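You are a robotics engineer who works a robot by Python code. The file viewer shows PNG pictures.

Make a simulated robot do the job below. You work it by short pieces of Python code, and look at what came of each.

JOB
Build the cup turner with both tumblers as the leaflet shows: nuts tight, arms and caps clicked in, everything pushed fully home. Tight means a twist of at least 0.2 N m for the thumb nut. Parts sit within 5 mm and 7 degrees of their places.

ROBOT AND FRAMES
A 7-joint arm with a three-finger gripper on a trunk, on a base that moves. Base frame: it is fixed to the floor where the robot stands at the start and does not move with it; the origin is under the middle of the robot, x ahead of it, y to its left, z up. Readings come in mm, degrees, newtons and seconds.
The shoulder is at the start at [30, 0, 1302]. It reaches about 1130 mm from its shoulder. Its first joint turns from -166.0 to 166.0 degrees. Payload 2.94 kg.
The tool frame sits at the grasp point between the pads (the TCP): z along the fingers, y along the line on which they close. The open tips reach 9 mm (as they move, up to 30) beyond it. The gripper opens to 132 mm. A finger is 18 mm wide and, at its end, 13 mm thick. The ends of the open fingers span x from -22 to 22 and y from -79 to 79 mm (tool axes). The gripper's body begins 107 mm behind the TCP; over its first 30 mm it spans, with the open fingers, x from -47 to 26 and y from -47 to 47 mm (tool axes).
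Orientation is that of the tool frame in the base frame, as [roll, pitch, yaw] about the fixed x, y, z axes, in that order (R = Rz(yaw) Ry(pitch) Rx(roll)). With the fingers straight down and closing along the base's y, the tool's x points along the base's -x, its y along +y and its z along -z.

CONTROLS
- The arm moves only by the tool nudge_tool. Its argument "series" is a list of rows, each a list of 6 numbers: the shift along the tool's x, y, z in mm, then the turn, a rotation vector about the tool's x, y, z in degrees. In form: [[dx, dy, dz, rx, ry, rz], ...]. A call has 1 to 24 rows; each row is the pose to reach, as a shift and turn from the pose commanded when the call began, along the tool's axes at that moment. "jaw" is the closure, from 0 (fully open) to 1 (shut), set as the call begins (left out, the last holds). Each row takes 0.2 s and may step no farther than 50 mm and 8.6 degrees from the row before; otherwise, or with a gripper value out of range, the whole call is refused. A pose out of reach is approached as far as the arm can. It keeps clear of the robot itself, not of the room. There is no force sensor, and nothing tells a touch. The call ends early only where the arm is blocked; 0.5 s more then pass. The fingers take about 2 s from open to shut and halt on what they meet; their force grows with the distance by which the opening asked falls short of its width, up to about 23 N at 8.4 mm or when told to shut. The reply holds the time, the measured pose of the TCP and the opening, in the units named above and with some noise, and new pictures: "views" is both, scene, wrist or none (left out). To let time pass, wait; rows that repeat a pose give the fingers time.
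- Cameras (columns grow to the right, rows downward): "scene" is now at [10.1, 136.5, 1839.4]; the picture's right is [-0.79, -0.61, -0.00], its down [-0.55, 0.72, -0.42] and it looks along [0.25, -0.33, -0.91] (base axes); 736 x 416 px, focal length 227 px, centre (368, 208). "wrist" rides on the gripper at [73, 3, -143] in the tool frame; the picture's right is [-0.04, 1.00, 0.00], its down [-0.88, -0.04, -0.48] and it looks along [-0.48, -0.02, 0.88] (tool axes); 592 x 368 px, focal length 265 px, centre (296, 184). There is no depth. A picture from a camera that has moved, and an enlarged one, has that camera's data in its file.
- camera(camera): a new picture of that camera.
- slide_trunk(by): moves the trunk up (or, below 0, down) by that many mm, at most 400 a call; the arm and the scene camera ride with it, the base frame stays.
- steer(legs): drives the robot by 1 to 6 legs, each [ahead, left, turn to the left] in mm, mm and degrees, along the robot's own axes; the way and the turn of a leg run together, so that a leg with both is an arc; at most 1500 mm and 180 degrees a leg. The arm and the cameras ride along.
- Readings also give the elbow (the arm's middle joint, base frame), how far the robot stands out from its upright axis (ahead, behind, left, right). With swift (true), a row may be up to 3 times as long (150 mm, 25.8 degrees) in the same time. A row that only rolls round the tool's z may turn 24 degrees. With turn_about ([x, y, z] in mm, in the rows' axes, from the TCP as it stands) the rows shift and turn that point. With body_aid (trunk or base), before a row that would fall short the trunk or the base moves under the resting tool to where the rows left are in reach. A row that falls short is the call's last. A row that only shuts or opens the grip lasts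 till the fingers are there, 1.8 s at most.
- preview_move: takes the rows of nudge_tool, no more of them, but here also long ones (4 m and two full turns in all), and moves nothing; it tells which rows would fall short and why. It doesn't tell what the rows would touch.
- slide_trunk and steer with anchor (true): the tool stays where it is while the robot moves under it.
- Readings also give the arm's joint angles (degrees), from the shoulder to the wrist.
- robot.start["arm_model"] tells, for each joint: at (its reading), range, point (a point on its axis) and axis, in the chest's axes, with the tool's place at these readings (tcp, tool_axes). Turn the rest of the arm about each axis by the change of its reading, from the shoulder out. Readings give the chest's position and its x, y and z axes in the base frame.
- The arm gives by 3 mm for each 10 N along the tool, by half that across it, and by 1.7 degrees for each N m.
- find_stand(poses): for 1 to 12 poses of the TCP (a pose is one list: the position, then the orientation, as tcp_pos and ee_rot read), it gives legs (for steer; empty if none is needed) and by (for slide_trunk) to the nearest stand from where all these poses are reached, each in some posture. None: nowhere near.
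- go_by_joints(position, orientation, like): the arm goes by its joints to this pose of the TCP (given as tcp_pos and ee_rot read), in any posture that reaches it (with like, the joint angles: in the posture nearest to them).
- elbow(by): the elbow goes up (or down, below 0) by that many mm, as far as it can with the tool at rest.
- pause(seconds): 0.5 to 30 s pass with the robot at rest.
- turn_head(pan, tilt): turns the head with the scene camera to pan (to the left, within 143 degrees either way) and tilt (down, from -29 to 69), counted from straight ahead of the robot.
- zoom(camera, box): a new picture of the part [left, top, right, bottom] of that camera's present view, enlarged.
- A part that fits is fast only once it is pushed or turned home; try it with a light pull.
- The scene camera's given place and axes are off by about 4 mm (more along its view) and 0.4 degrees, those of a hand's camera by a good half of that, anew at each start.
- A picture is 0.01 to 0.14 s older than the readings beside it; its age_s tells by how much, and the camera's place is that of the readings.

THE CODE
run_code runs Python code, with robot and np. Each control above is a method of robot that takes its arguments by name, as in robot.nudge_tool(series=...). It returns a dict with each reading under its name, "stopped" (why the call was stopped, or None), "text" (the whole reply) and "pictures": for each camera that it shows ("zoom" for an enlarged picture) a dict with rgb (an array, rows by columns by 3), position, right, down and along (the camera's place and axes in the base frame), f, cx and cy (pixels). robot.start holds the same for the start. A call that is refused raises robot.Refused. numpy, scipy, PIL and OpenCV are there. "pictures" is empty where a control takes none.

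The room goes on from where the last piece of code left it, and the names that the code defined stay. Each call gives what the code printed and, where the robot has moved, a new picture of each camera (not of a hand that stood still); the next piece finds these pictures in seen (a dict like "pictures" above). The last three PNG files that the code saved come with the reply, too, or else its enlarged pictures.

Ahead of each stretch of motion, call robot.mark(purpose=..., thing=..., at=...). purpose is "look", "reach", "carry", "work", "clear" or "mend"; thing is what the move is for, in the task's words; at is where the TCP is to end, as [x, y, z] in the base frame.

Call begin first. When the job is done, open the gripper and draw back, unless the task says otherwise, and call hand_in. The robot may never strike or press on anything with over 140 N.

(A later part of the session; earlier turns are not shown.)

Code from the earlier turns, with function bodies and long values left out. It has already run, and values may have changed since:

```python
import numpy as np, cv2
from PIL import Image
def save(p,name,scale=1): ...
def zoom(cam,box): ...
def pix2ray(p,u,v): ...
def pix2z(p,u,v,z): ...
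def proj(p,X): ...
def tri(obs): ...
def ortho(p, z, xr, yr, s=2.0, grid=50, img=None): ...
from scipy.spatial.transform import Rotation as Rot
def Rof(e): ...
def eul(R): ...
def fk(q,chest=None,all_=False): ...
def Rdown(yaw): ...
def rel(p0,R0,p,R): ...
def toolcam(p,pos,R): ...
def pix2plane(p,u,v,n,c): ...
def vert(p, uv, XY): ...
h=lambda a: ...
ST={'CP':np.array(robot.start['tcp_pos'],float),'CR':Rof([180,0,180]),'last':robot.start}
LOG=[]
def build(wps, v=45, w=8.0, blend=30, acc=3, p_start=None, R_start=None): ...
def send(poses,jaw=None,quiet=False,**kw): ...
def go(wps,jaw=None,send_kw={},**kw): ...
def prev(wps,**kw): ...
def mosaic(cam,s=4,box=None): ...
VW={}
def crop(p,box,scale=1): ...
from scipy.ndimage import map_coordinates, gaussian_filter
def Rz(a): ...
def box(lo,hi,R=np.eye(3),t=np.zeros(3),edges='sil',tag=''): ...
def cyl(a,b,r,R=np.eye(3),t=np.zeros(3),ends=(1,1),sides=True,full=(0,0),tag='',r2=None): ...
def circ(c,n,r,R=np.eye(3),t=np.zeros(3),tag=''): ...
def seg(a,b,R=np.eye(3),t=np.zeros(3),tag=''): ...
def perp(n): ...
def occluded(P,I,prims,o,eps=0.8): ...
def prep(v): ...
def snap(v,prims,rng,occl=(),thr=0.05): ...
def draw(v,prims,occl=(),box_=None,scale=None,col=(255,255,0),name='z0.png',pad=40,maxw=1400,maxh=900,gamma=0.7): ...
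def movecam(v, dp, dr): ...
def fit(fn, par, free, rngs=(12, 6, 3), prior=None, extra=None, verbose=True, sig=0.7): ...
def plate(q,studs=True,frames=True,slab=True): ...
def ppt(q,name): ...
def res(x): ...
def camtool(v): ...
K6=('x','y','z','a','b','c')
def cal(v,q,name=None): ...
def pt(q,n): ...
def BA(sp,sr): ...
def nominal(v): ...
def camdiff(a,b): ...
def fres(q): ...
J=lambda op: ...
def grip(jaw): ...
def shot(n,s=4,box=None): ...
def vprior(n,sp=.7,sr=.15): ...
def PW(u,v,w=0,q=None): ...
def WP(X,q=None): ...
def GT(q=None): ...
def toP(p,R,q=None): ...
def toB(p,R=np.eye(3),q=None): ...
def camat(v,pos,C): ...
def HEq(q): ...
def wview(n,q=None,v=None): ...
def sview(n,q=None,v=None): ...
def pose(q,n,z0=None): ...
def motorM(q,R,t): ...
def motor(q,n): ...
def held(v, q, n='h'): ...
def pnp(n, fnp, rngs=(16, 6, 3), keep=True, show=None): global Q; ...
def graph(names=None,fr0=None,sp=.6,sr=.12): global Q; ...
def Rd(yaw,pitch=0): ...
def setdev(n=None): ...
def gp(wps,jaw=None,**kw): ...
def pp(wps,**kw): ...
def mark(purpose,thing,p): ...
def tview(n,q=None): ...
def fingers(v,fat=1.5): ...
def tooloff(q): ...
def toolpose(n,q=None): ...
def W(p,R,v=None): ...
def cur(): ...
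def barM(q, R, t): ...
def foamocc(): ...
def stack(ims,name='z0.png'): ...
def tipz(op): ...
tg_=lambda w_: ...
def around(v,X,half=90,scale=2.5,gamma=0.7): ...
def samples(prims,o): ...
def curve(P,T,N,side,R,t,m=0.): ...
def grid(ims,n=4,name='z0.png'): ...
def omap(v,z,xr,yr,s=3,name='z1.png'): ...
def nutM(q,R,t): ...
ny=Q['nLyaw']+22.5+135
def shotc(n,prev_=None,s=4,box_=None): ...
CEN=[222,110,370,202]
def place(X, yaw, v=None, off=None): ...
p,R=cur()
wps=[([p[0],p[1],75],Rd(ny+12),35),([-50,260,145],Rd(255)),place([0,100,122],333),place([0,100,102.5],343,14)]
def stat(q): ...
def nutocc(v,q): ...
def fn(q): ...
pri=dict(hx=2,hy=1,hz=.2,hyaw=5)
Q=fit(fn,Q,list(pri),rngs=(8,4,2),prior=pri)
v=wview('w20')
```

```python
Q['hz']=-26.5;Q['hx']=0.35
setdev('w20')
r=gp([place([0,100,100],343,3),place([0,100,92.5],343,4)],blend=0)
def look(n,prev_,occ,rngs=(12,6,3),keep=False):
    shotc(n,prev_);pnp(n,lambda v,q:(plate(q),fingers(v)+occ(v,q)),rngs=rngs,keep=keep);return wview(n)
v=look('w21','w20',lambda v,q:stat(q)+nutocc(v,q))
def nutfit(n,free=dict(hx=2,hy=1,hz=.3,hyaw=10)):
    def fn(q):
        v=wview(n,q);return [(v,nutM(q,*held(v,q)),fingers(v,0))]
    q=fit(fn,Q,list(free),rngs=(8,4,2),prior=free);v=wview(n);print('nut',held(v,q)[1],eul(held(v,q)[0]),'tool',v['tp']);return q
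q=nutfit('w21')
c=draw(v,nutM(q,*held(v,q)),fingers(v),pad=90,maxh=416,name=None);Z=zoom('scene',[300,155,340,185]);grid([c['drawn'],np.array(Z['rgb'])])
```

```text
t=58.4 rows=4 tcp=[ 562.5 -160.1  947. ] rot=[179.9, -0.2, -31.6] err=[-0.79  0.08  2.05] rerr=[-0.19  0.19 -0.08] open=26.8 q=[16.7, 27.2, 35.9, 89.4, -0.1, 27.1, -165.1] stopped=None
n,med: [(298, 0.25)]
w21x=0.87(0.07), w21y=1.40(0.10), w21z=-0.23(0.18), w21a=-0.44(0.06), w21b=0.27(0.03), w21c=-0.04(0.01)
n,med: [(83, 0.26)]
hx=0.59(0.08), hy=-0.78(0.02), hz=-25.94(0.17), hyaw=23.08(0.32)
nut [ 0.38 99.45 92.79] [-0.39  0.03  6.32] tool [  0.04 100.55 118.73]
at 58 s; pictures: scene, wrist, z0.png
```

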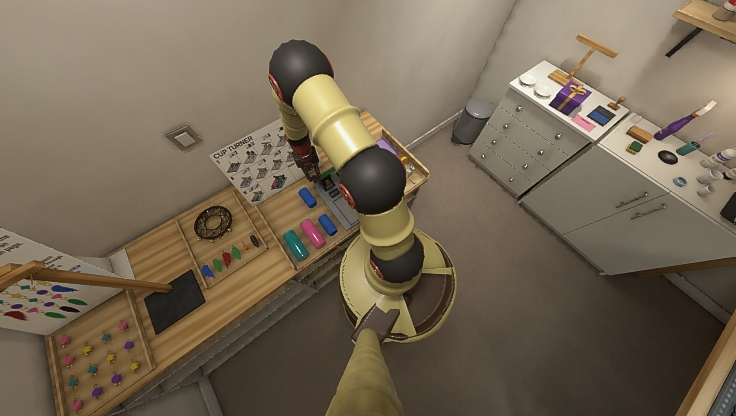

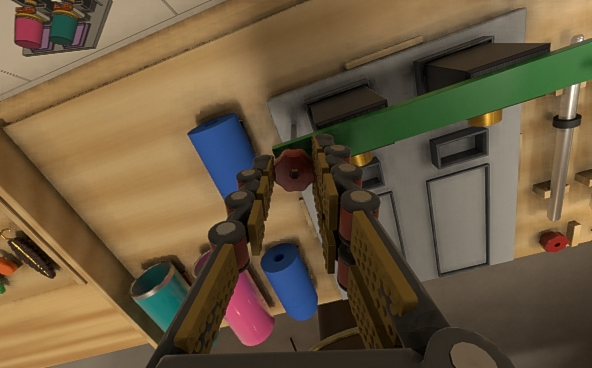

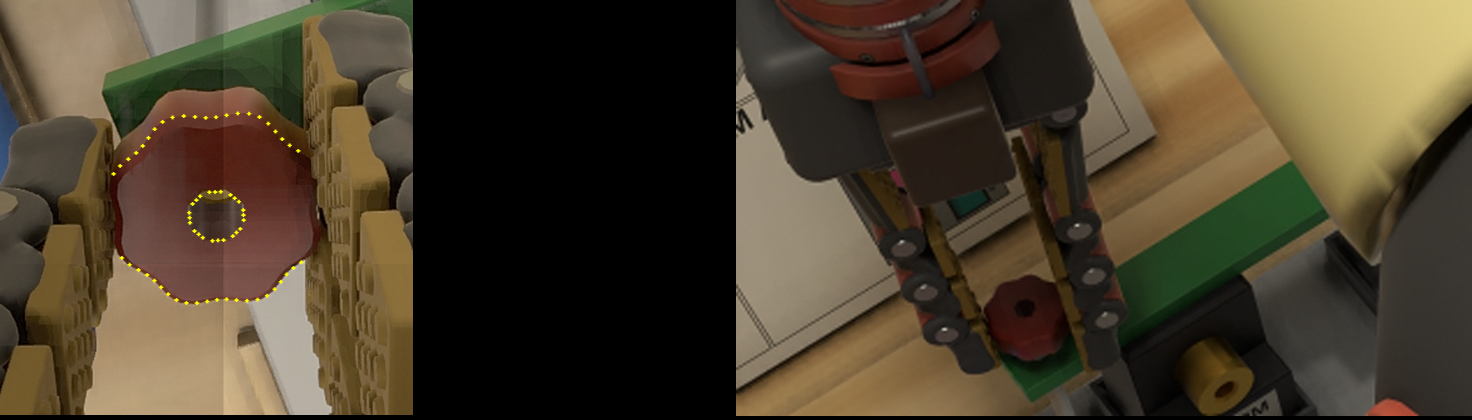

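```python
setdev('w21');Q['hz']=-26.5;Q['hx']=0.35
r=gp([place([0,100,85.5],343,3)],blend=0)
v=look('w22','w21',lambda v,q:stat(q)+nutocc(v,q))
q=nutfit('w22')
c=draw(v,nutM(q,*held(v,q)),fingers(v),pad=90,maxh=416,name=None);Z=zoom('scene',[300,155,340,185]);grid([c['drawn'],np.array(Z['rgb'])])
```

```text
t=59.3 rows=4 tcp=[ 562.4 -158.4  941.4] rot=[-179.6, -0.3, -31.6] err=[-0.82  1.47  3.17] rerr=[-0.2  -0.07  0.16] open=26.8 q=[16.9, 28.9, 33.7, 90.8, 0.9, 26.0, -166.1] stopped=None
n,med: [(294, 0.27)]
w22x=1.15(0.07), w22y=1.52(0.10), w22z=2.07(0.17), w22a=-0.36(0.05), w22b=0.03(0.03), w22c=0.17(0.01)
n,med: [(84, 0.28)]
hx=0.67(0.09), hy=-0.76(0.02), hz=-25.85(0.17), hyaw=23.12(0.32)
nut [  0.68 100.06  88.45] [ 0.05 -0.24  6.33] tool [  0.16 100.94 114.3 ]
at 59 s; pictures: scene, wrist, z0.png
```

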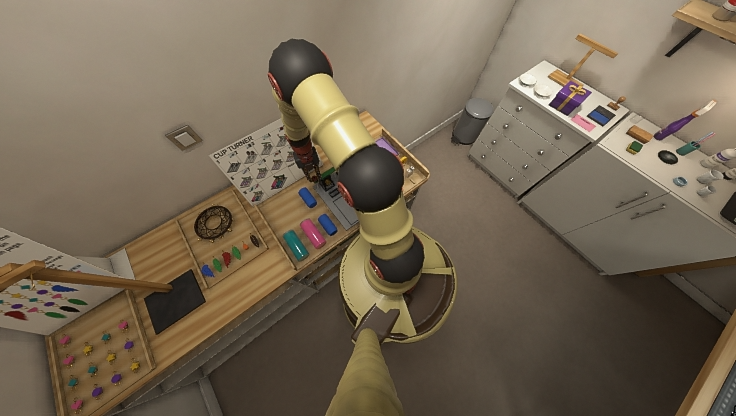

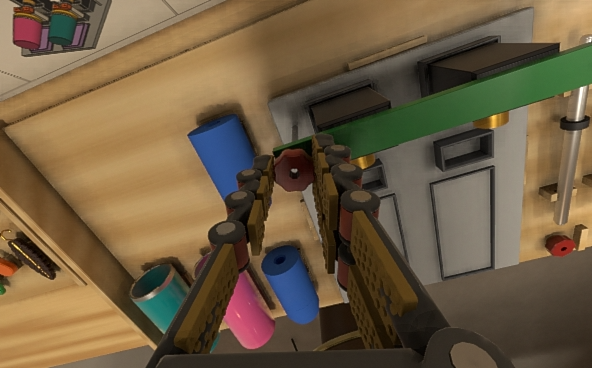

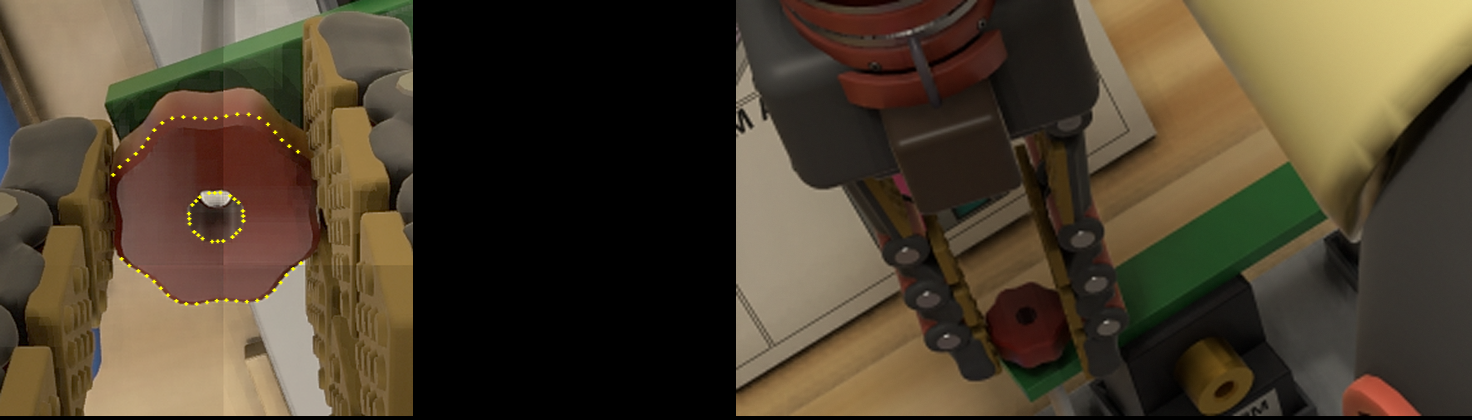

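```python
def roll(ang,shift=(0,0,0),about=(0,0,0),step=22.,jaw=None,first=0.5):
    # roll about the tool's z (positive = clockwise from above) round a point of the tool; shift in the start's tool axes
    n=int(np.ceil(abs(ang)/step))+1;wt=np.ones(n);wt[0]=wt[-1]=first;s=np.cumsum(wt)/wt.sum()
    rows=[[float(x) for x in np.r_[np.array(shift)*a,0,0,ang*a]] for a in s]
    kw=dict(series=rows)
    if np.any(about): kw['turn_about']=[float(x) for x in about]
    if jaw is not None: kw['jaw']=jaw
    out=robot.nudge_tool(**kw)
    R0,P0=ST['CR'],ST['CP'];R1=R0@Rz(ang);ST['CP']=P0+R0@(np.array(about)+shift)-R1@np.array(about,float);ST['CR']=R1;ST['last']=out
    mp=np.array(out['tcp_pos']);mR=Rof(out['ee_rot']);LOG.append((ST['CP'].copy(),R1,{k_:v for k_,v in out.items() if k_!='pictures'}))
    print(f"t={out['time']} rows={n} tcp={mp} err={mp-ST['CP']} rerr={np.degrees(Rot.from_matrix(mR@R1.T).as_rotvec())} open={out['opening']} q={out['joint angles']} stopped={out['stopped']}")
    if out['stopped']: print(out['text'])
    return out
def tshift(d): return ST['CR'].T@GT()[0]@np.array(d,float)
AB=np.array([Q['hx']+Q['ox'],-Q['hy']+Q['oy'],0.]);print(AB)
mark('work','thumb nut',[0,100,113])
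try:
    r=roll(328,tshift([0.3,1.6,-0.3]),AB)
except robot.Refused as e: print('refused',e)
```

```text
[1.04 1.29 0.  ]
t=62.9 rows=16 tcp=[ 560.8 -159.9  941.7] err=[-2.28 -1.14  3.78] rerr=[-0.38  0.19  0.06] open=26.8 q=[16.8, 29.0, 33.8, 90.6, 0.5, 26.2, 162.5] stopped=None
at 63 s; pictures: scene, wrist
```

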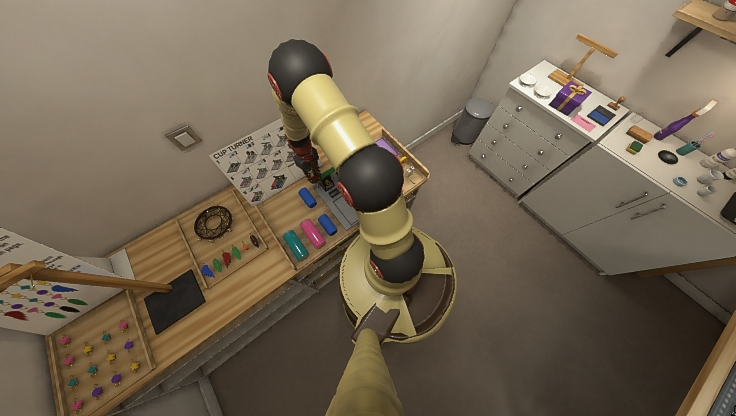

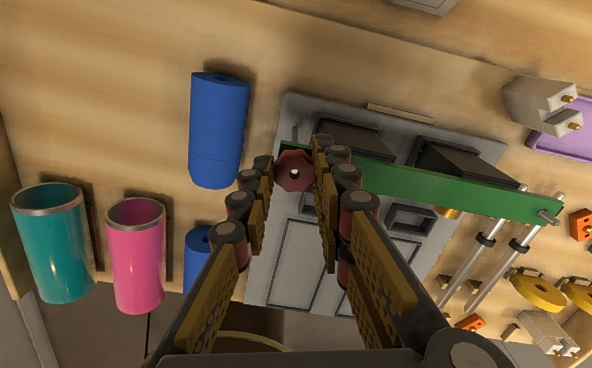

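```python
Q.update({'tmp'+k_:0. for k_ in K6});Q['tmpz']=2
v=look('w23','tmp',lambda v,q:stat(q)+nutocc(v,q))
q=nutfit('w23')
def fixedcrop(n,half=110,scale=2.2):
    return around(tview(n),[0,0,12],half,scale)['drawn']
grid([fixedcrop('w22'),fixedcrop('w23')])
```

```text
n,med: [(216, 0.31)]
w23x=0.96(0.07), w23y=0.10(0.09), w23z=1.51(0.17), w23a=-0.45(0.05), w23b=0.17(0.03), w23c=0.12(0.01)
n,med: [(83, 0.36)]
hx=0.41(0.08), hy=-0.80(0.02), hz=-25.77(0.17), hyaw=23.37(0.32)
nut [  0.5  100.27  87.68] [-0.07 -0.06 38.52] tool [ -0.15 100.94 113.44]
at 63 s; pictures: z0.png
```

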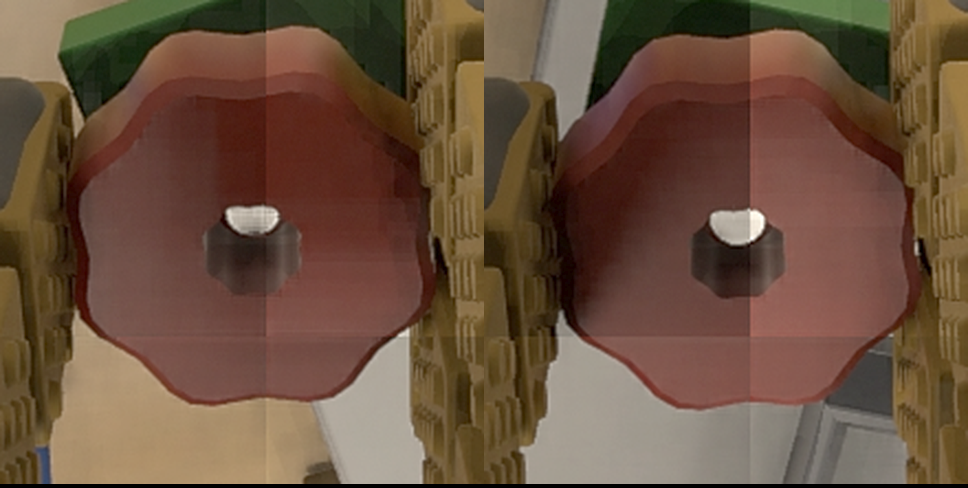

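```python
def roll(ang,shift=(0,0,0),about=(0,0,0),step=23.,jaw=None,first=0.5):
    n=int(np.ceil(abs(ang)/step))+1;wt=np.ones(n);wt[0]=wt[-1]=first;s=np.cumsum(wt)/wt.sum()
    rows=[[float(x) for x in np.r_[np.array(shift)*a,0,0,ang*a]] for a in s]
    if jaw is not None: rows=[[0.]*6]+rows
    kw=dict(series=rows)
    if np.any(about): kw['turn_about']=[float(x) for x in about]
    if jaw is not None: kw['jaw']=jaw
    out=robot.nudge_tool(**kw)
    R0,P0=ST['CR'],ST['CP'];R1=R0@Rz(ang);ST['CP']=P0+R0@(np.array(about)+shift)-R1@np.array(about,float);ST['CR']=R1;ST['last']=out
    mp=np.array(out['tcp_pos']);mR=Rof(out['ee_rot']);LOG.append((ST['CP'].copy(),R1,{k_:v for k_,v in out.items() if k_!='pictures'}))
    print(f"t={out['time']} rows={n} tcp={mp} err={mp-ST['CP']} rerr={np.degrees(Rot.from_matrix(mR@R1.T).as_rotvec())} open={out['opening']} q={out['joint angles']} stopped={out['stopped']}")
    if out['stopped']: print(out['text'])
    return out
r=roll(-315,tshift([0,-1.2,0.8]),AB,jaw=J(38))
v=look('w24','w22',lambda v,q:stat(q)+nutocc(v,q));q=nutfit('w24',dict(hx=2,hy=2,hz=1,hyaw=10))
grid([fixedcrop('w23'),fixedcrop('w24')])
```

```text
t=67.0 rows=15 tcp=[ 563.2 -158.3  940.4] err=[-0.79  1.25  1.67] rerr=[-0.03  0.18  0.26] open=37.7 q=[17.0, 27.8, 36.2, 88.7, 1.2, 27.0, -153.6] stopped=None
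n,med: [(297, 0.31)]
w24x=0.98(0.06), w24y=1.31(0.07), w24z=0.00(0.14), w24a=-0.10(0.04), w24b=0.43(0.02), w24c=0.31(0.01)
n,med: [(88, 0.22)]
hx=0.70(0.09), hy=-1.06(0.02), hz=-24.98(0.18), hyaw=22.90(0.30)
nut [  0.49 100.02  87.75] [ 0.32  0.2  -6.75] tool [  0.47 101.14 112.74]
at 67 s; pictures: scene, wrist, z0.png
```

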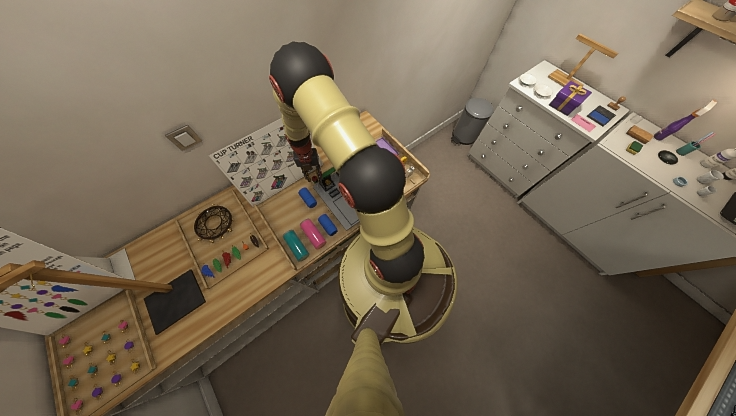

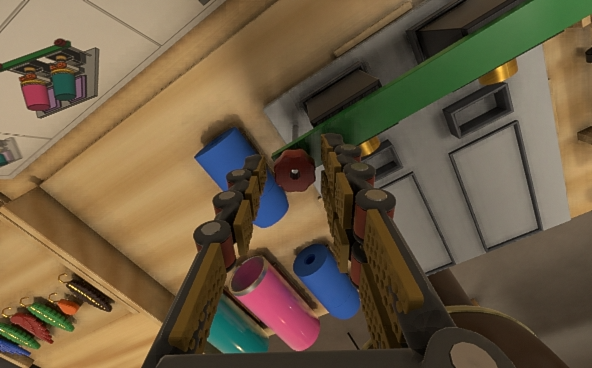

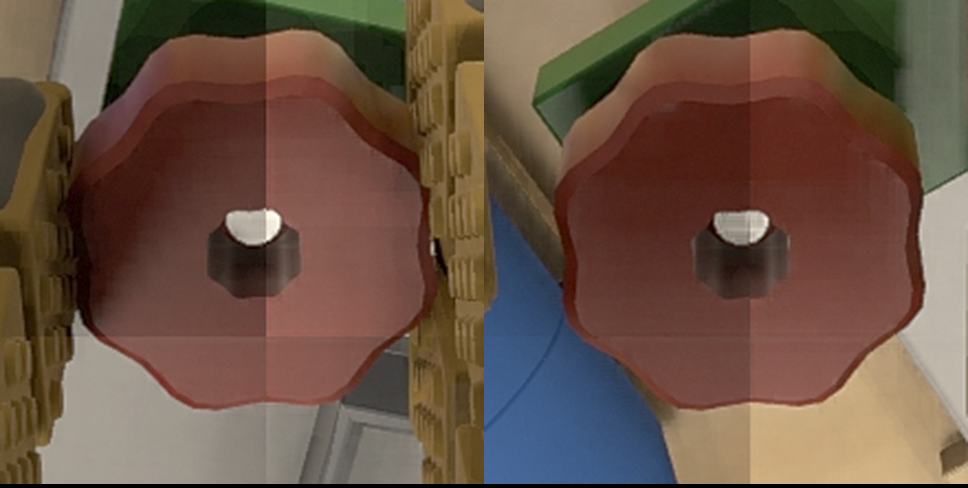

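```python
r=roll(315,tshift([0,1.2,-1.3]),AB,jaw=1.0)
v=look('w25','w23',lambda v,q:stat(q)+nutocc(v,q));q=nutfit('w25',dict(hx=2,hy=2,hz=1,hyaw=10))
grid([fixedcrop('w23'),fixedcrop('w25')])
```

```text
t=71.2 rows=15 tcp=[ 561.3 -159.8  937.9] err=[-1.78 -1.04  0.48] rerr=[-0.18 -0.   -0.44] open=26.9 q=[16.9, 28.9, 34.1, 90.6, 0.8, 25.7, 162.5] stopped=None
n,med: [(233, 0.75)]
w25x=2.68(0.09), w25y=-2.07(0.12), w25z=2.23(0.23), w25a=0.89(0.06), w25b=1.05(0.05), w25c=-0.13(0.02)
n,med: [(84, 0.33)]
hx=0.89(0.10), hy=-0.76(0.02), hz=-23.94(0.20), hyaw=24.36(0.31)
nut [ 2.3  98.81 89.7 ] [ 1.52 -0.23 39.26] tool [  1.57  98.76 113.66]
at 71 s; pictures: scene, wrist, z0.png
```

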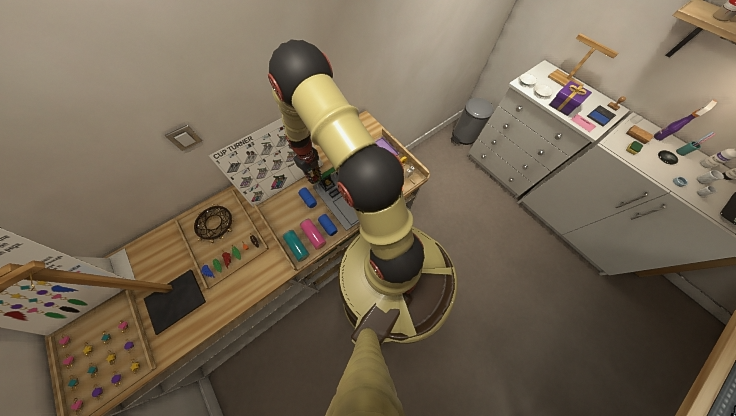

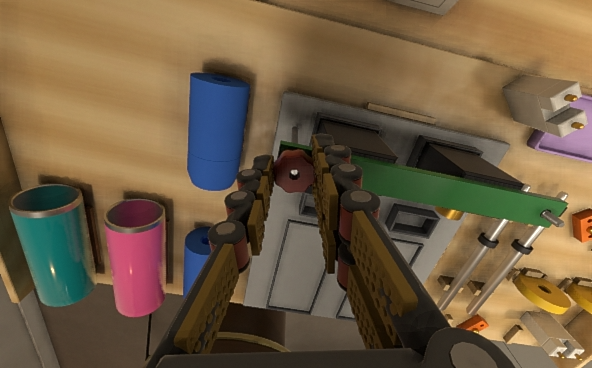

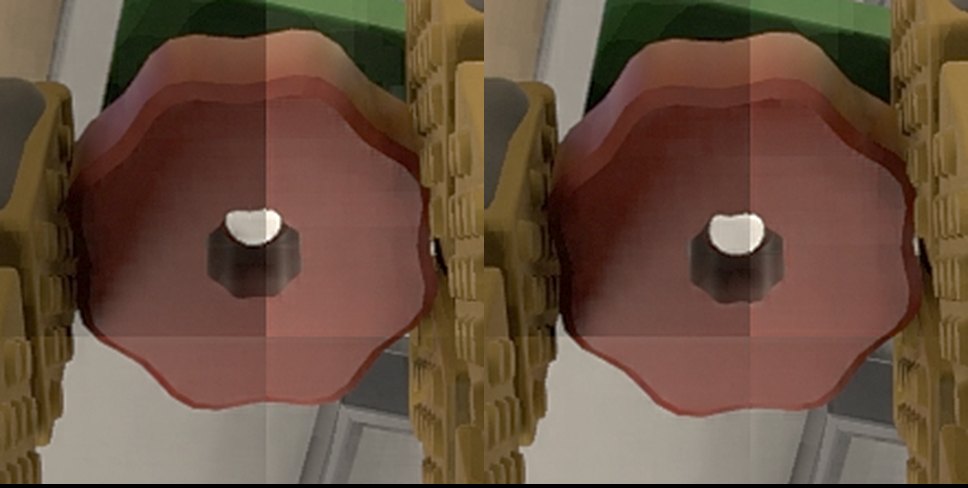

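```python
Q.update({'w25'+k_:x for k_,x in zip(K6,[0.9,0,0,-.2,.1,0])})
pnp('w25',lambda v,q:(plate(q),fingers(v)+stat(q)+nutocc(v,q)),rngs=(16,8,5,3),keep=False)
q=nutfit('w25',dict(hx=2,hy=2,hz=1,hyaw=10))
def tipdepth(n):
    # rows of the stud tip's near rim and the hole's near rim in the hand camera
    c=around(tview(n),[0.5,0.8,8.5],40,4);g=c['rgb'].astype(float).mean(2)
    m=g>0.75*g.max();ys,xs=np.where(m);xm=int(np.median(xs));col=g[:,xm-8:xm+8].mean(1)
    red=(c['rgb'][:,xm-8:xm+8,0].astype(float)/(c['rgb'][:,xm-8:xm+8,1]+1.)).mean(1)
    y1=np.where(col>0.6*col.max())[0];return y1.min()/4,y1.max()/4,(y1.max()-y1.min())/4
for n in ('w22','w23','w24','w25'): print(n,tipdepth(n))
grid([fixedcrop(n,45,4) for n in ('w22','w23','w24','w25')])
```

```text
n,med: [(230, 0.43)]
w25x=4.35(0.07), w25y=-0.23(0.12), w25z=-1.84(0.23), w25a=-0.20(0.06), w25b=1.80(0.04), w25c=-0.22(0.02)
n,med: [(84, 0.33)]
hx=0.89(0.10), hy=-0.76(0.02), hz=-23.94(0.20), hyaw=24.36(0.31)
nut [  3.66 100.21  85.63] [ 1.15  1.03 39.18] tool [  3.25 100.61 109.59]
w22 (np.float64(18.25), np.float64(28.75), np.float64(10.5))
w23 (np.float64(19.75), np.float64(32.0), np.float64(12.25))
w24 (np.float64(20.75), np.float64(31.5), np.float64(10.75))
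w25 (np.float64(22.0), np.float64(36.25), np.float64(14.25))
at 71 s; pictures: z0.png
```

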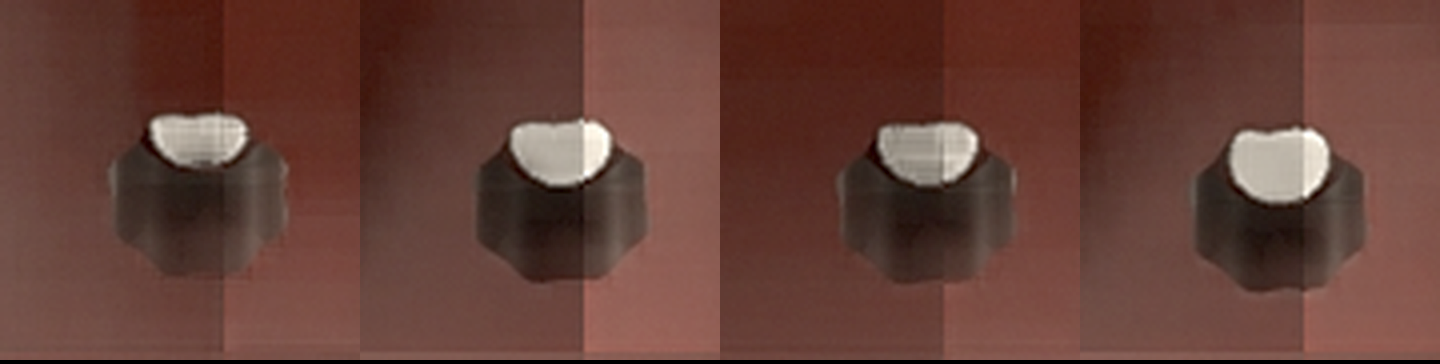

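```python
v=wview('w25');a_=draw(v,plate(Q),fingers(v)+stat(Q)+nutocc(v,Q),name=None,maxh=800);
Q.update({'w25'+k_:x for k_,x in zip(K6,[0.9,0,0,-.2,.1,0])});v=wview('w25');b_=draw(v,plate(Q),fingers(v)+stat(Q)+nutocc(v,Q),name=None,maxh=800)
Image.fromarray(a_['drawn']).save('z0.png');Image.fromarray(b_['drawn']).save('z1.png')
```

```text
at 71 s; pictures: z0.png, z1.png
```

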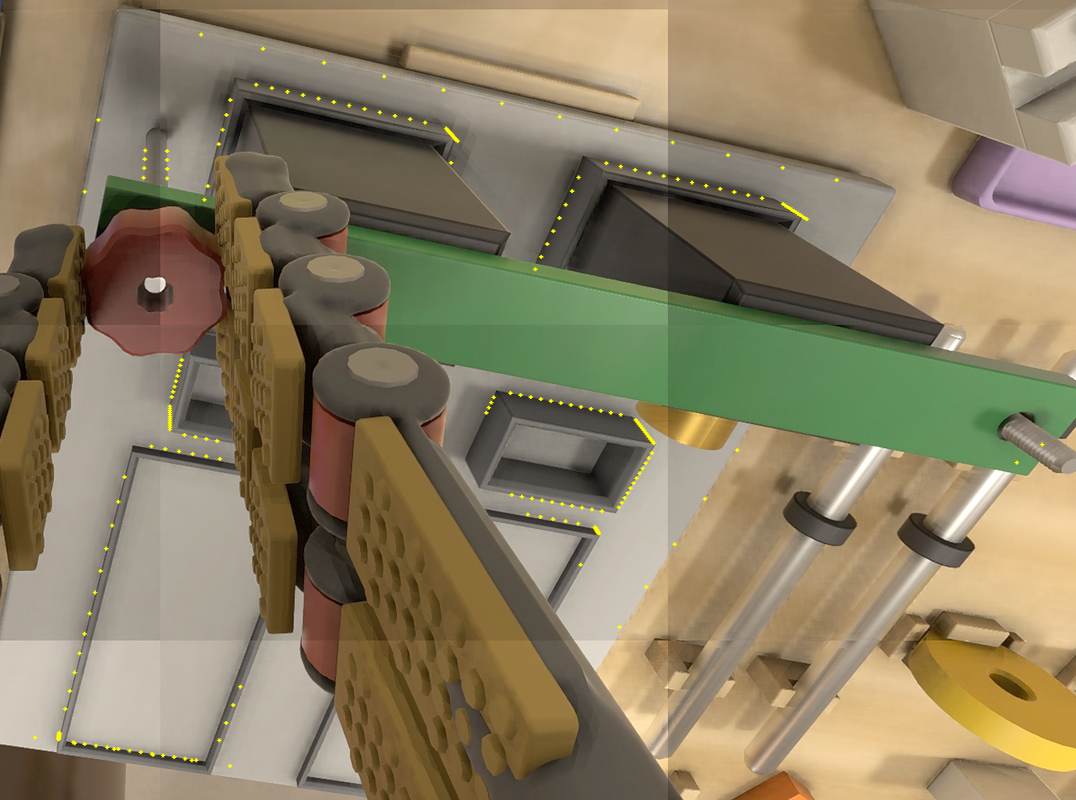

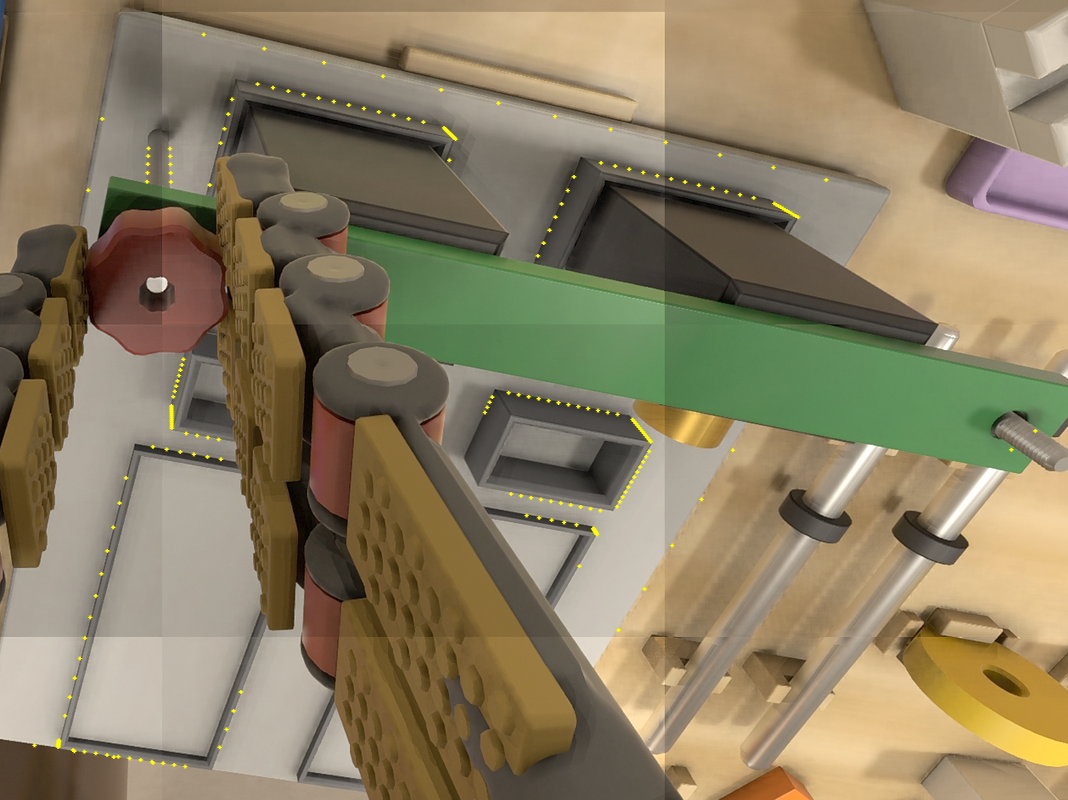

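```python
def snap(v,prims,rng,occl=(),thr=0.05):
    o=np.array(v['position']);P,T,U,I=samples(prims,o)
    U=U&~occluded(P,I,list(prims)+list(occl),o)&((P-o)@np.array(v['along'])>5)
    uv=proj(v,P);tt=proj(v,P+T*0.2)-uv;tt/=np.linalg.norm(tt,axis=1)[:,None]+1e-9;nn=np.stack([-tt[:,1],tt[:,0]],1)
    pol=np.zeros(len(P))
    for ip,pr in enumerate(prims):
        if pr.get('pol'):
            c=pr['R']@((pr['lo']+pr['hi'])/2)+pr['t'] if pr['k']=='box' else ((pr['a']+pr['b'])/2 if pr['k']=='cyl' else pr['c'])
            m=I==ip;pol[m]=pr['pol']*np.sign(((uv[m]-proj(v,c))*nn[m]).sum(1))
    H,W_=v['rgb'].shape[:2];U&=(uv[:,0]>rng+3)&(uv[:,0]<W_-rng-3)&(uv[:,1]>rng+3)&(uv[:,1]<H-rng-3)
    idx=np.where(U)[0];g=prep(v);ds=np.arange(-rng-1,rng+1.01,0.5)
    Q_=uv[idx,None,None,:]+ds[None,:,None,None]*nn[idx,None,None,:]+np.array([-2,0,2.])[None,None,:,None]*tt[idx,None,None,:]-0.5
    prof=np.stack([map_coordinates(g[c],[Q_[...,1],Q_[...,0]],order=1).mean(2) for c in range(3)],-1)
    df=prof[:,2:]-prof[:,:-2];gr=np.linalg.norm(df,axis=2);dd=ds[1:-1]
    gr=gr*((df.sum(2)*pol[idx,None])>=0)
    gw=gr*np.exp(-0.5*(dd/(rng*0.9))**2)[None]
    loc=np.zeros_like(gr,bool);loc[:,1:-1]=(gr[:,1:-1]>=gr[:,2:])&(gr[:,1:-1]>=gr[:,:-2]);gw=gw*loc
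    k=np.clip(gw.argmax(1),1,len(dd)-2);ar=np.arange(len(idx));y0,y1,y2=gr[ar,k-1],gr[ar,k],gr[ar,k+1]
    d=dd[k]+0.5*np.clip(0.5*(y0-y2)/(y0-2*y1+y2-1e-9),-1,1);ok=(y1>thr)&(gw[ar,k]>0)
    return idx[ok],(uv[idx]+d[:,None]*nn[idx])[ok],nn[idx][ok],np.clip(y1[ok]/0.4,0.3,1)
_plate0=plate
def plate(q,**kw):
    L=_plate0(q,**kw)
    for pr in L:
        if pr['k']=='box' and 'noocc' not in pr['tag']: pr['pol']=1
    return L
pnp('w25',lambda v,q:(plate(q),fingers(v)+stat(q)+nutocc(v,q)),rngs=(16,8,5,3),keep=False)
q=nutfit('w25',dict(hx=2,hy=2,hz=1,hyaw=10))
v=wview('w25');a_=draw(v,plate(Q),fingers(v)+stat(Q)+nutocc(v,Q),maxh=600);
```

```text
n,med: [(215, 0.46)]
w25x=2.37(0.12), w25y=-1.29(0.13), w25z=0.88(0.28), w25a=0.34(0.07), w25b=0.79(0.05), w25c=-0.20(0.02)
n,med: [(84, 0.33)]
hx=0.89(0.10), hy=-0.76(0.02), hz=-23.94(0.20), hyaw=24.36(0.31)
nut [ 2.1  99.37 88.36] [ 0.93 -0.09 39.19] tool [  1.26  99.55 112.31]
at 71 s; pictures: z0.png
```

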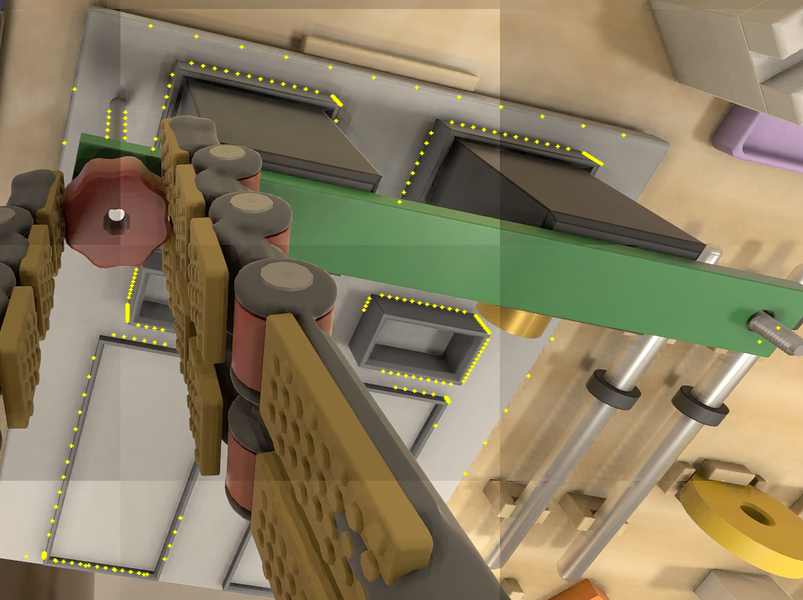

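```python
old=VW['w25']['rgb'].copy();shot('w25');new=VW['w25']['rgb']
print(np.abs(old.astype(float)-new).mean())
Q.update({'w25'+k_:x for k_,x in zip(K6,[0.9,0,0,-.2,.1,0])})
v=wview('w25');pr=plate(Q);oc=fingers(v)+stat(Q)+nutocc(v,Q)
for start in ([0.9,0,0,-.2,.1,0],[0.9,0,0,-.4,.2,0.8],[0.9,0,-1,-.4,.2,-0.8],[0,0,0,0,0,0]):
    Q.update({'w25'+k_:x for k_,x in zip(K6,start)})
    pnp('w25',lambda v,q:(plate(q),fingers(v)+stat(q)+nutocc(v,q)),rngs=(20,10,5,3),keep=False)
grid([crop(VW['w23'],[1000,330,2100,1250],.63)['rgb'],crop(VW['w25'],[1000,330,2100,1250],.63)['rgb']])
```

```text
5.275931310896494
n,med: [(215, 0.38)]
w25x=2.91(0.09), w25y=-0.70(0.12), w25z=-0.64(0.24), w25a=-0.04(0.06), w25b=1.05(0.04), w25c=-0.24(0.02)
n,med: [(215, 0.38)]
w25x=2.91(0.09), w25y=-0.70(0.12), w25z=-0.64(0.24), w25a=-0.04(0.06), w25b=1.05(0.04), w25c=-0.24(0.02)
n,med: [(216, 0.38)]
w25x=2.91(0.09), w25y=-0.71(0.12), w25z=-0.65(0.24), w25a=-0.04(0.06), w25b=1.05(0.04), w25c=-0.25(0.02)
n,med: [(215, 0.38)]
w25x=2.91(0.09), w25y=-0.70(0.12), w25z=-0.64(0.24), w25a=-0.04(0.06), w25b=1.05(0.04), w25c=-0.24(0.02)
at 71 s; pictures: z0.png
```

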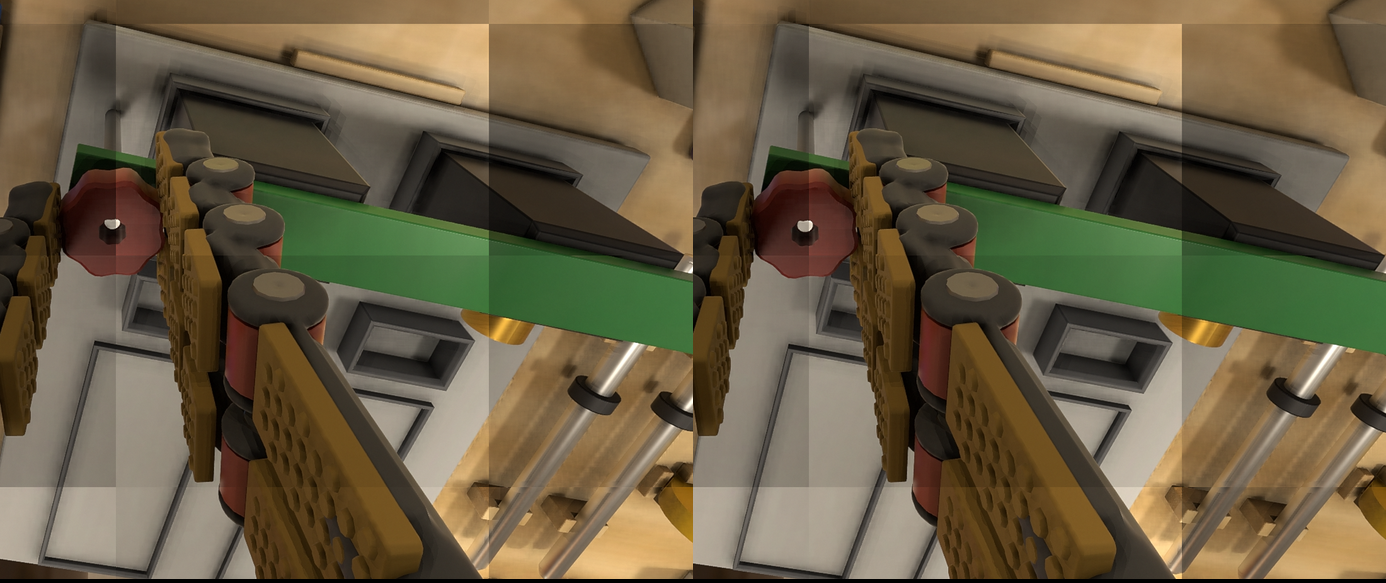

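```python
ims=[]
for n in ('w23','w25'):
    v=wview(n);ims.append(draw(v,plate(Q),fingers(v)+stat(Q)+nutocc(v,Q),name=None,box_=[1050,340,2100,700],scale=1.33)['drawn'])
stack(ims)
```

```text
at 71 s; pictures: z0.png
```

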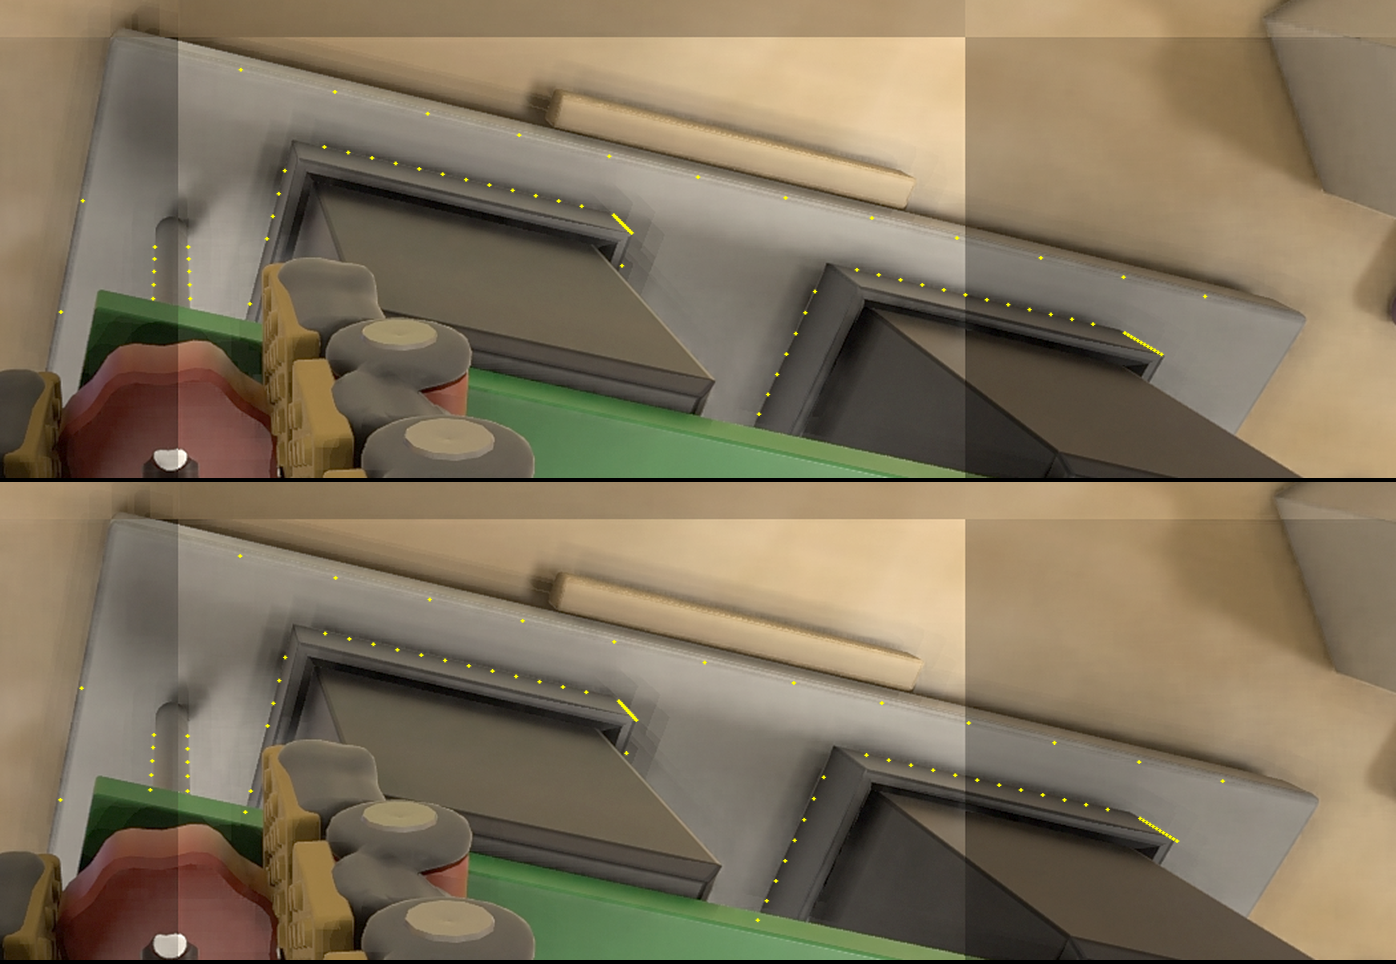

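```python
NI=[30]
def stroke(dv,du=0.,ang=315):
    roll(-ang,tshift([-du,-dv,0.5]),AB,jaw=J(38))
    r=roll(ang,tshift([du,dv,-1.1]),AB,jaw=1.0)
    NI[0]+=1;n=f'w{NI[0]}';shot(n,4,CEN)
    q=nutfit(n,dict(hx=2,hy=2,hz=1,hyaw=20));print(n,tipdepth(n));return n
def tipdepth(n):
    c=around(tview(n),[0.5,0.8,8.5],40,4);g=c['rgb'].astype(float).mean(2)
    m=g>0.75*g.max();ys,xs=np.where(m);xm=int(np.median(xs));col=g[:,xm-8:xm+8].mean(1)
    y1=np.where(col>0.6*col.max())[0];return float(y1.min()/4),float(y1.max()/4)
n=stroke(1.2);grid([fixedcrop('w25'),fixedcrop(n)])
```

```text
t=75.2 rows=15 tcp=[ 563.4 -158.4  939.4] err=[-0.59  1.15  1.47] rerr=[0.25 0.33 0.26] open=37.6 q=[16.9, 27.9, 36.4, 88.5, 1.2, 27.0, -153.5] stopped=None
t=79.8 rows=15 tcp=[ 561.9 -158.8  939.5] err=[-1.18 -0.04  2.68] rerr=[-0.28  0.2  -0.34] open=26.9 q=[16.8, 30.4, 31.5, 92.2, 0.3, 25.4, 163.0] stopped=None
n,med: [(83, 0.3)]
hx=0.74(0.10), hy=-0.76(0.02), hz=-24.70(0.20), hyaw=24.85(0.32)
nut [ -0.08 100.48  86.13] [ 0.16 -0.48 39.89] tool [ -1.11 100.84 110.83]
w31 (21.0, 40.0)
at 80 s; pictures: scene, wrist, z0.png
```

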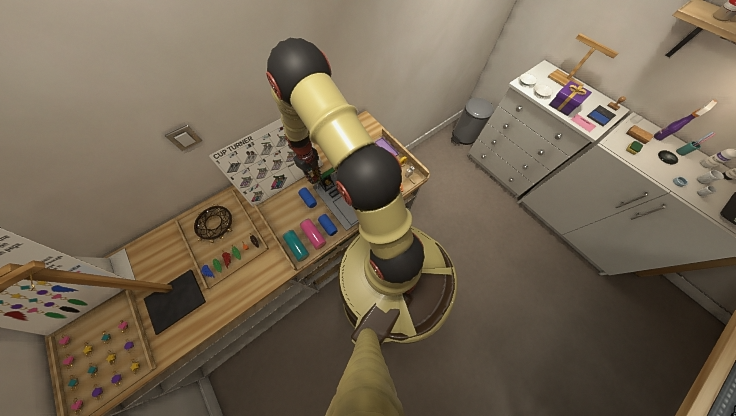

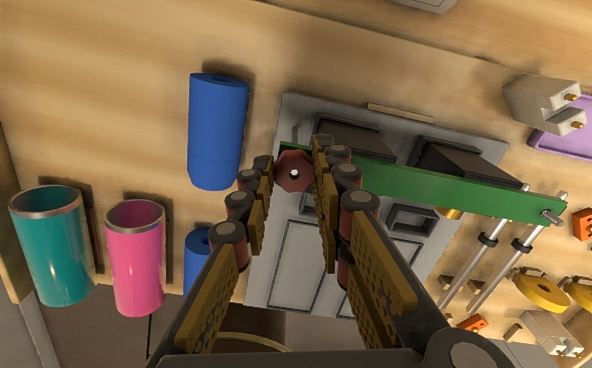

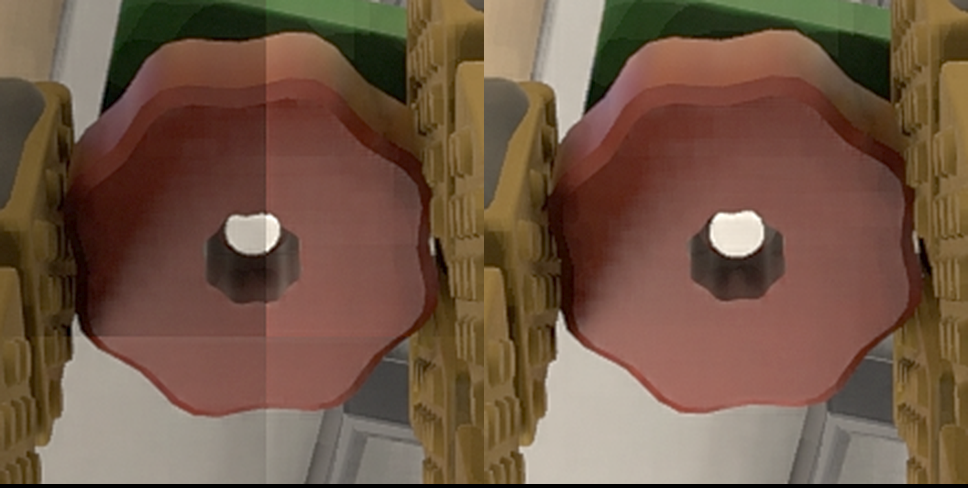

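```python
n=stroke(1.2);Z=zoom('scene',[305,160,335,182]);grid([fixedcrop('w31',70,3),fixedcrop(n,70,3),np.array(Z['rgb'])[:,110:630]])
```

```text
t=84.1 rows=15 tcp=[ 562.4 -158.5  939.1] err=[-1.59  1.05  1.77] rerr=[ 0.11  0.33 -0.04] open=37.5 q=[17.0, 29.0, 34.5, 89.9, 1.2, 26.4, -153.3] stopped=None
t=88.7 rows=15 tcp=[ 561.1 -158.8  937.1] err=[-1.98 -0.04  0.88] rerr=[-0.18  0.2  -0.24] open=26.9 q=[16.8, 28.8, 34.7, 90.1, 0.6, 25.9, 162.6] stopped=None
n,med: [(84, 0.32)]
hx=0.80(0.10), hy=-0.73(0.02), hz=-24.56(0.20), hyaw=25.46(0.32)
nut [ -0.04 100.53  85.67] [ 0.16 -0.49 40.5 ] tool [ -1.11 100.84 110.23]
w32 (21.0, 43.0)
at 89 s; pictures: scene, wrist, z0.png
```

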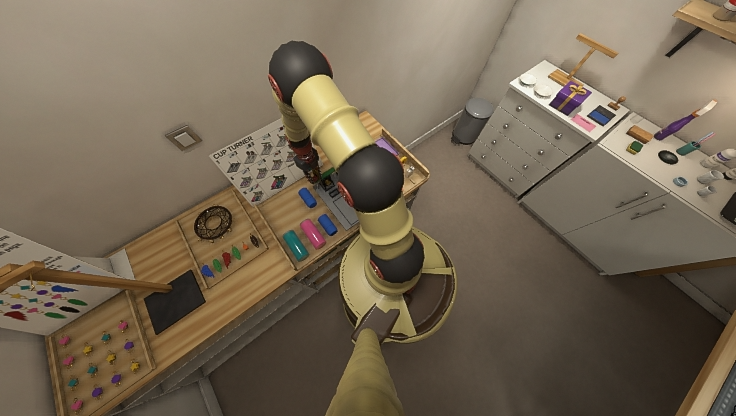

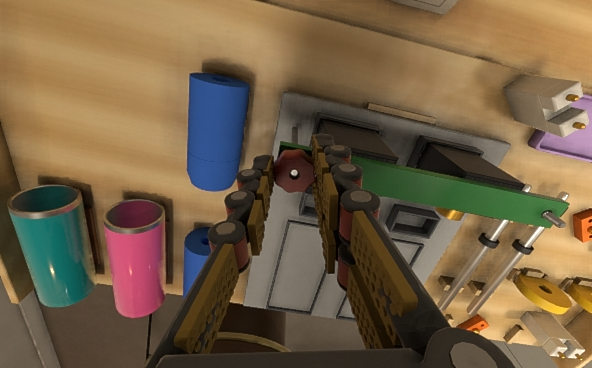

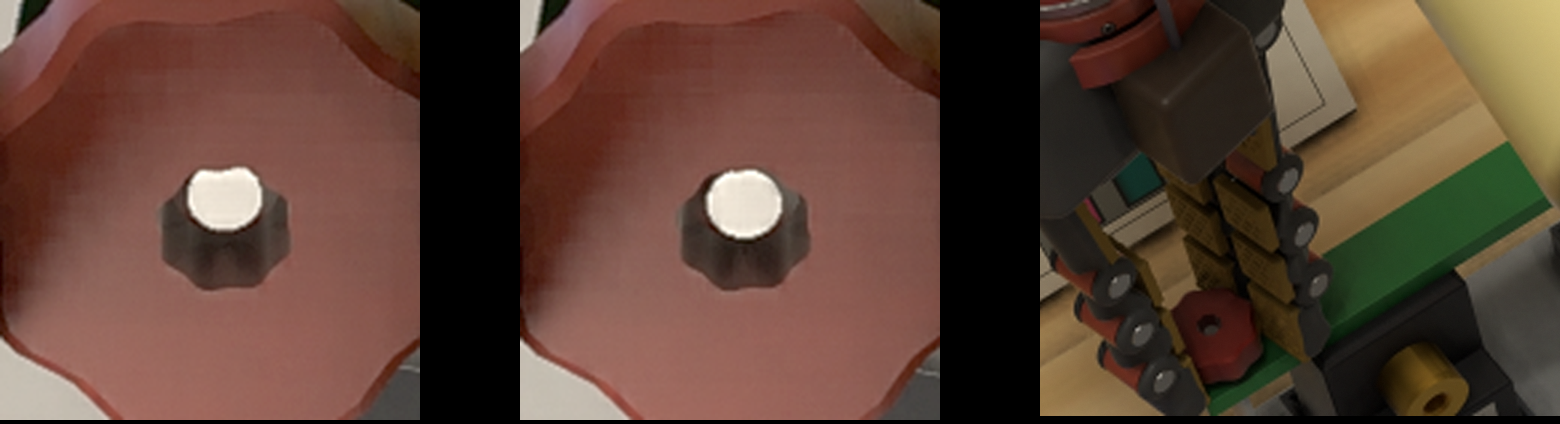

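```python
pn=n;n=stroke(1.2);grid([fixedcrop(pn,110,2.2),fixedcrop(n,110,2.2)])
```

```text
t=92.8 rows=15 tcp=[ 562.3 -158.8  939.2] err=[-1.69  0.75  2.47] rerr=[-0.17  0.18  0.26] open=37.6 q=[16.9, 27.7, 36.9, 88.2, 0.9, 26.8, -153.2] stopped=None
t=97.3 rows=15 tcp=[ 561.7 -158.6  937.3] err=[-1.38  0.16  1.68] rerr=[-0.28 -0.   -0.24] open=26.5 q=[16.8, 27.9, 36.5, 88.8, 0.4, 26.2, 162.8] stopped=None
n,med: [(80, 0.35)]
hx=0.38(0.10), hy=-0.82(0.03), hz=-25.44(0.21), hyaw=25.64(0.32)
nut [ -0.41 100.33  84.19] [ 0.16 -0.49 40.68] tool [ -1.11 100.84 109.63]
w33 (22.75, 44.75)
at 97 s; pictures: scene, wrist, z0.png
```

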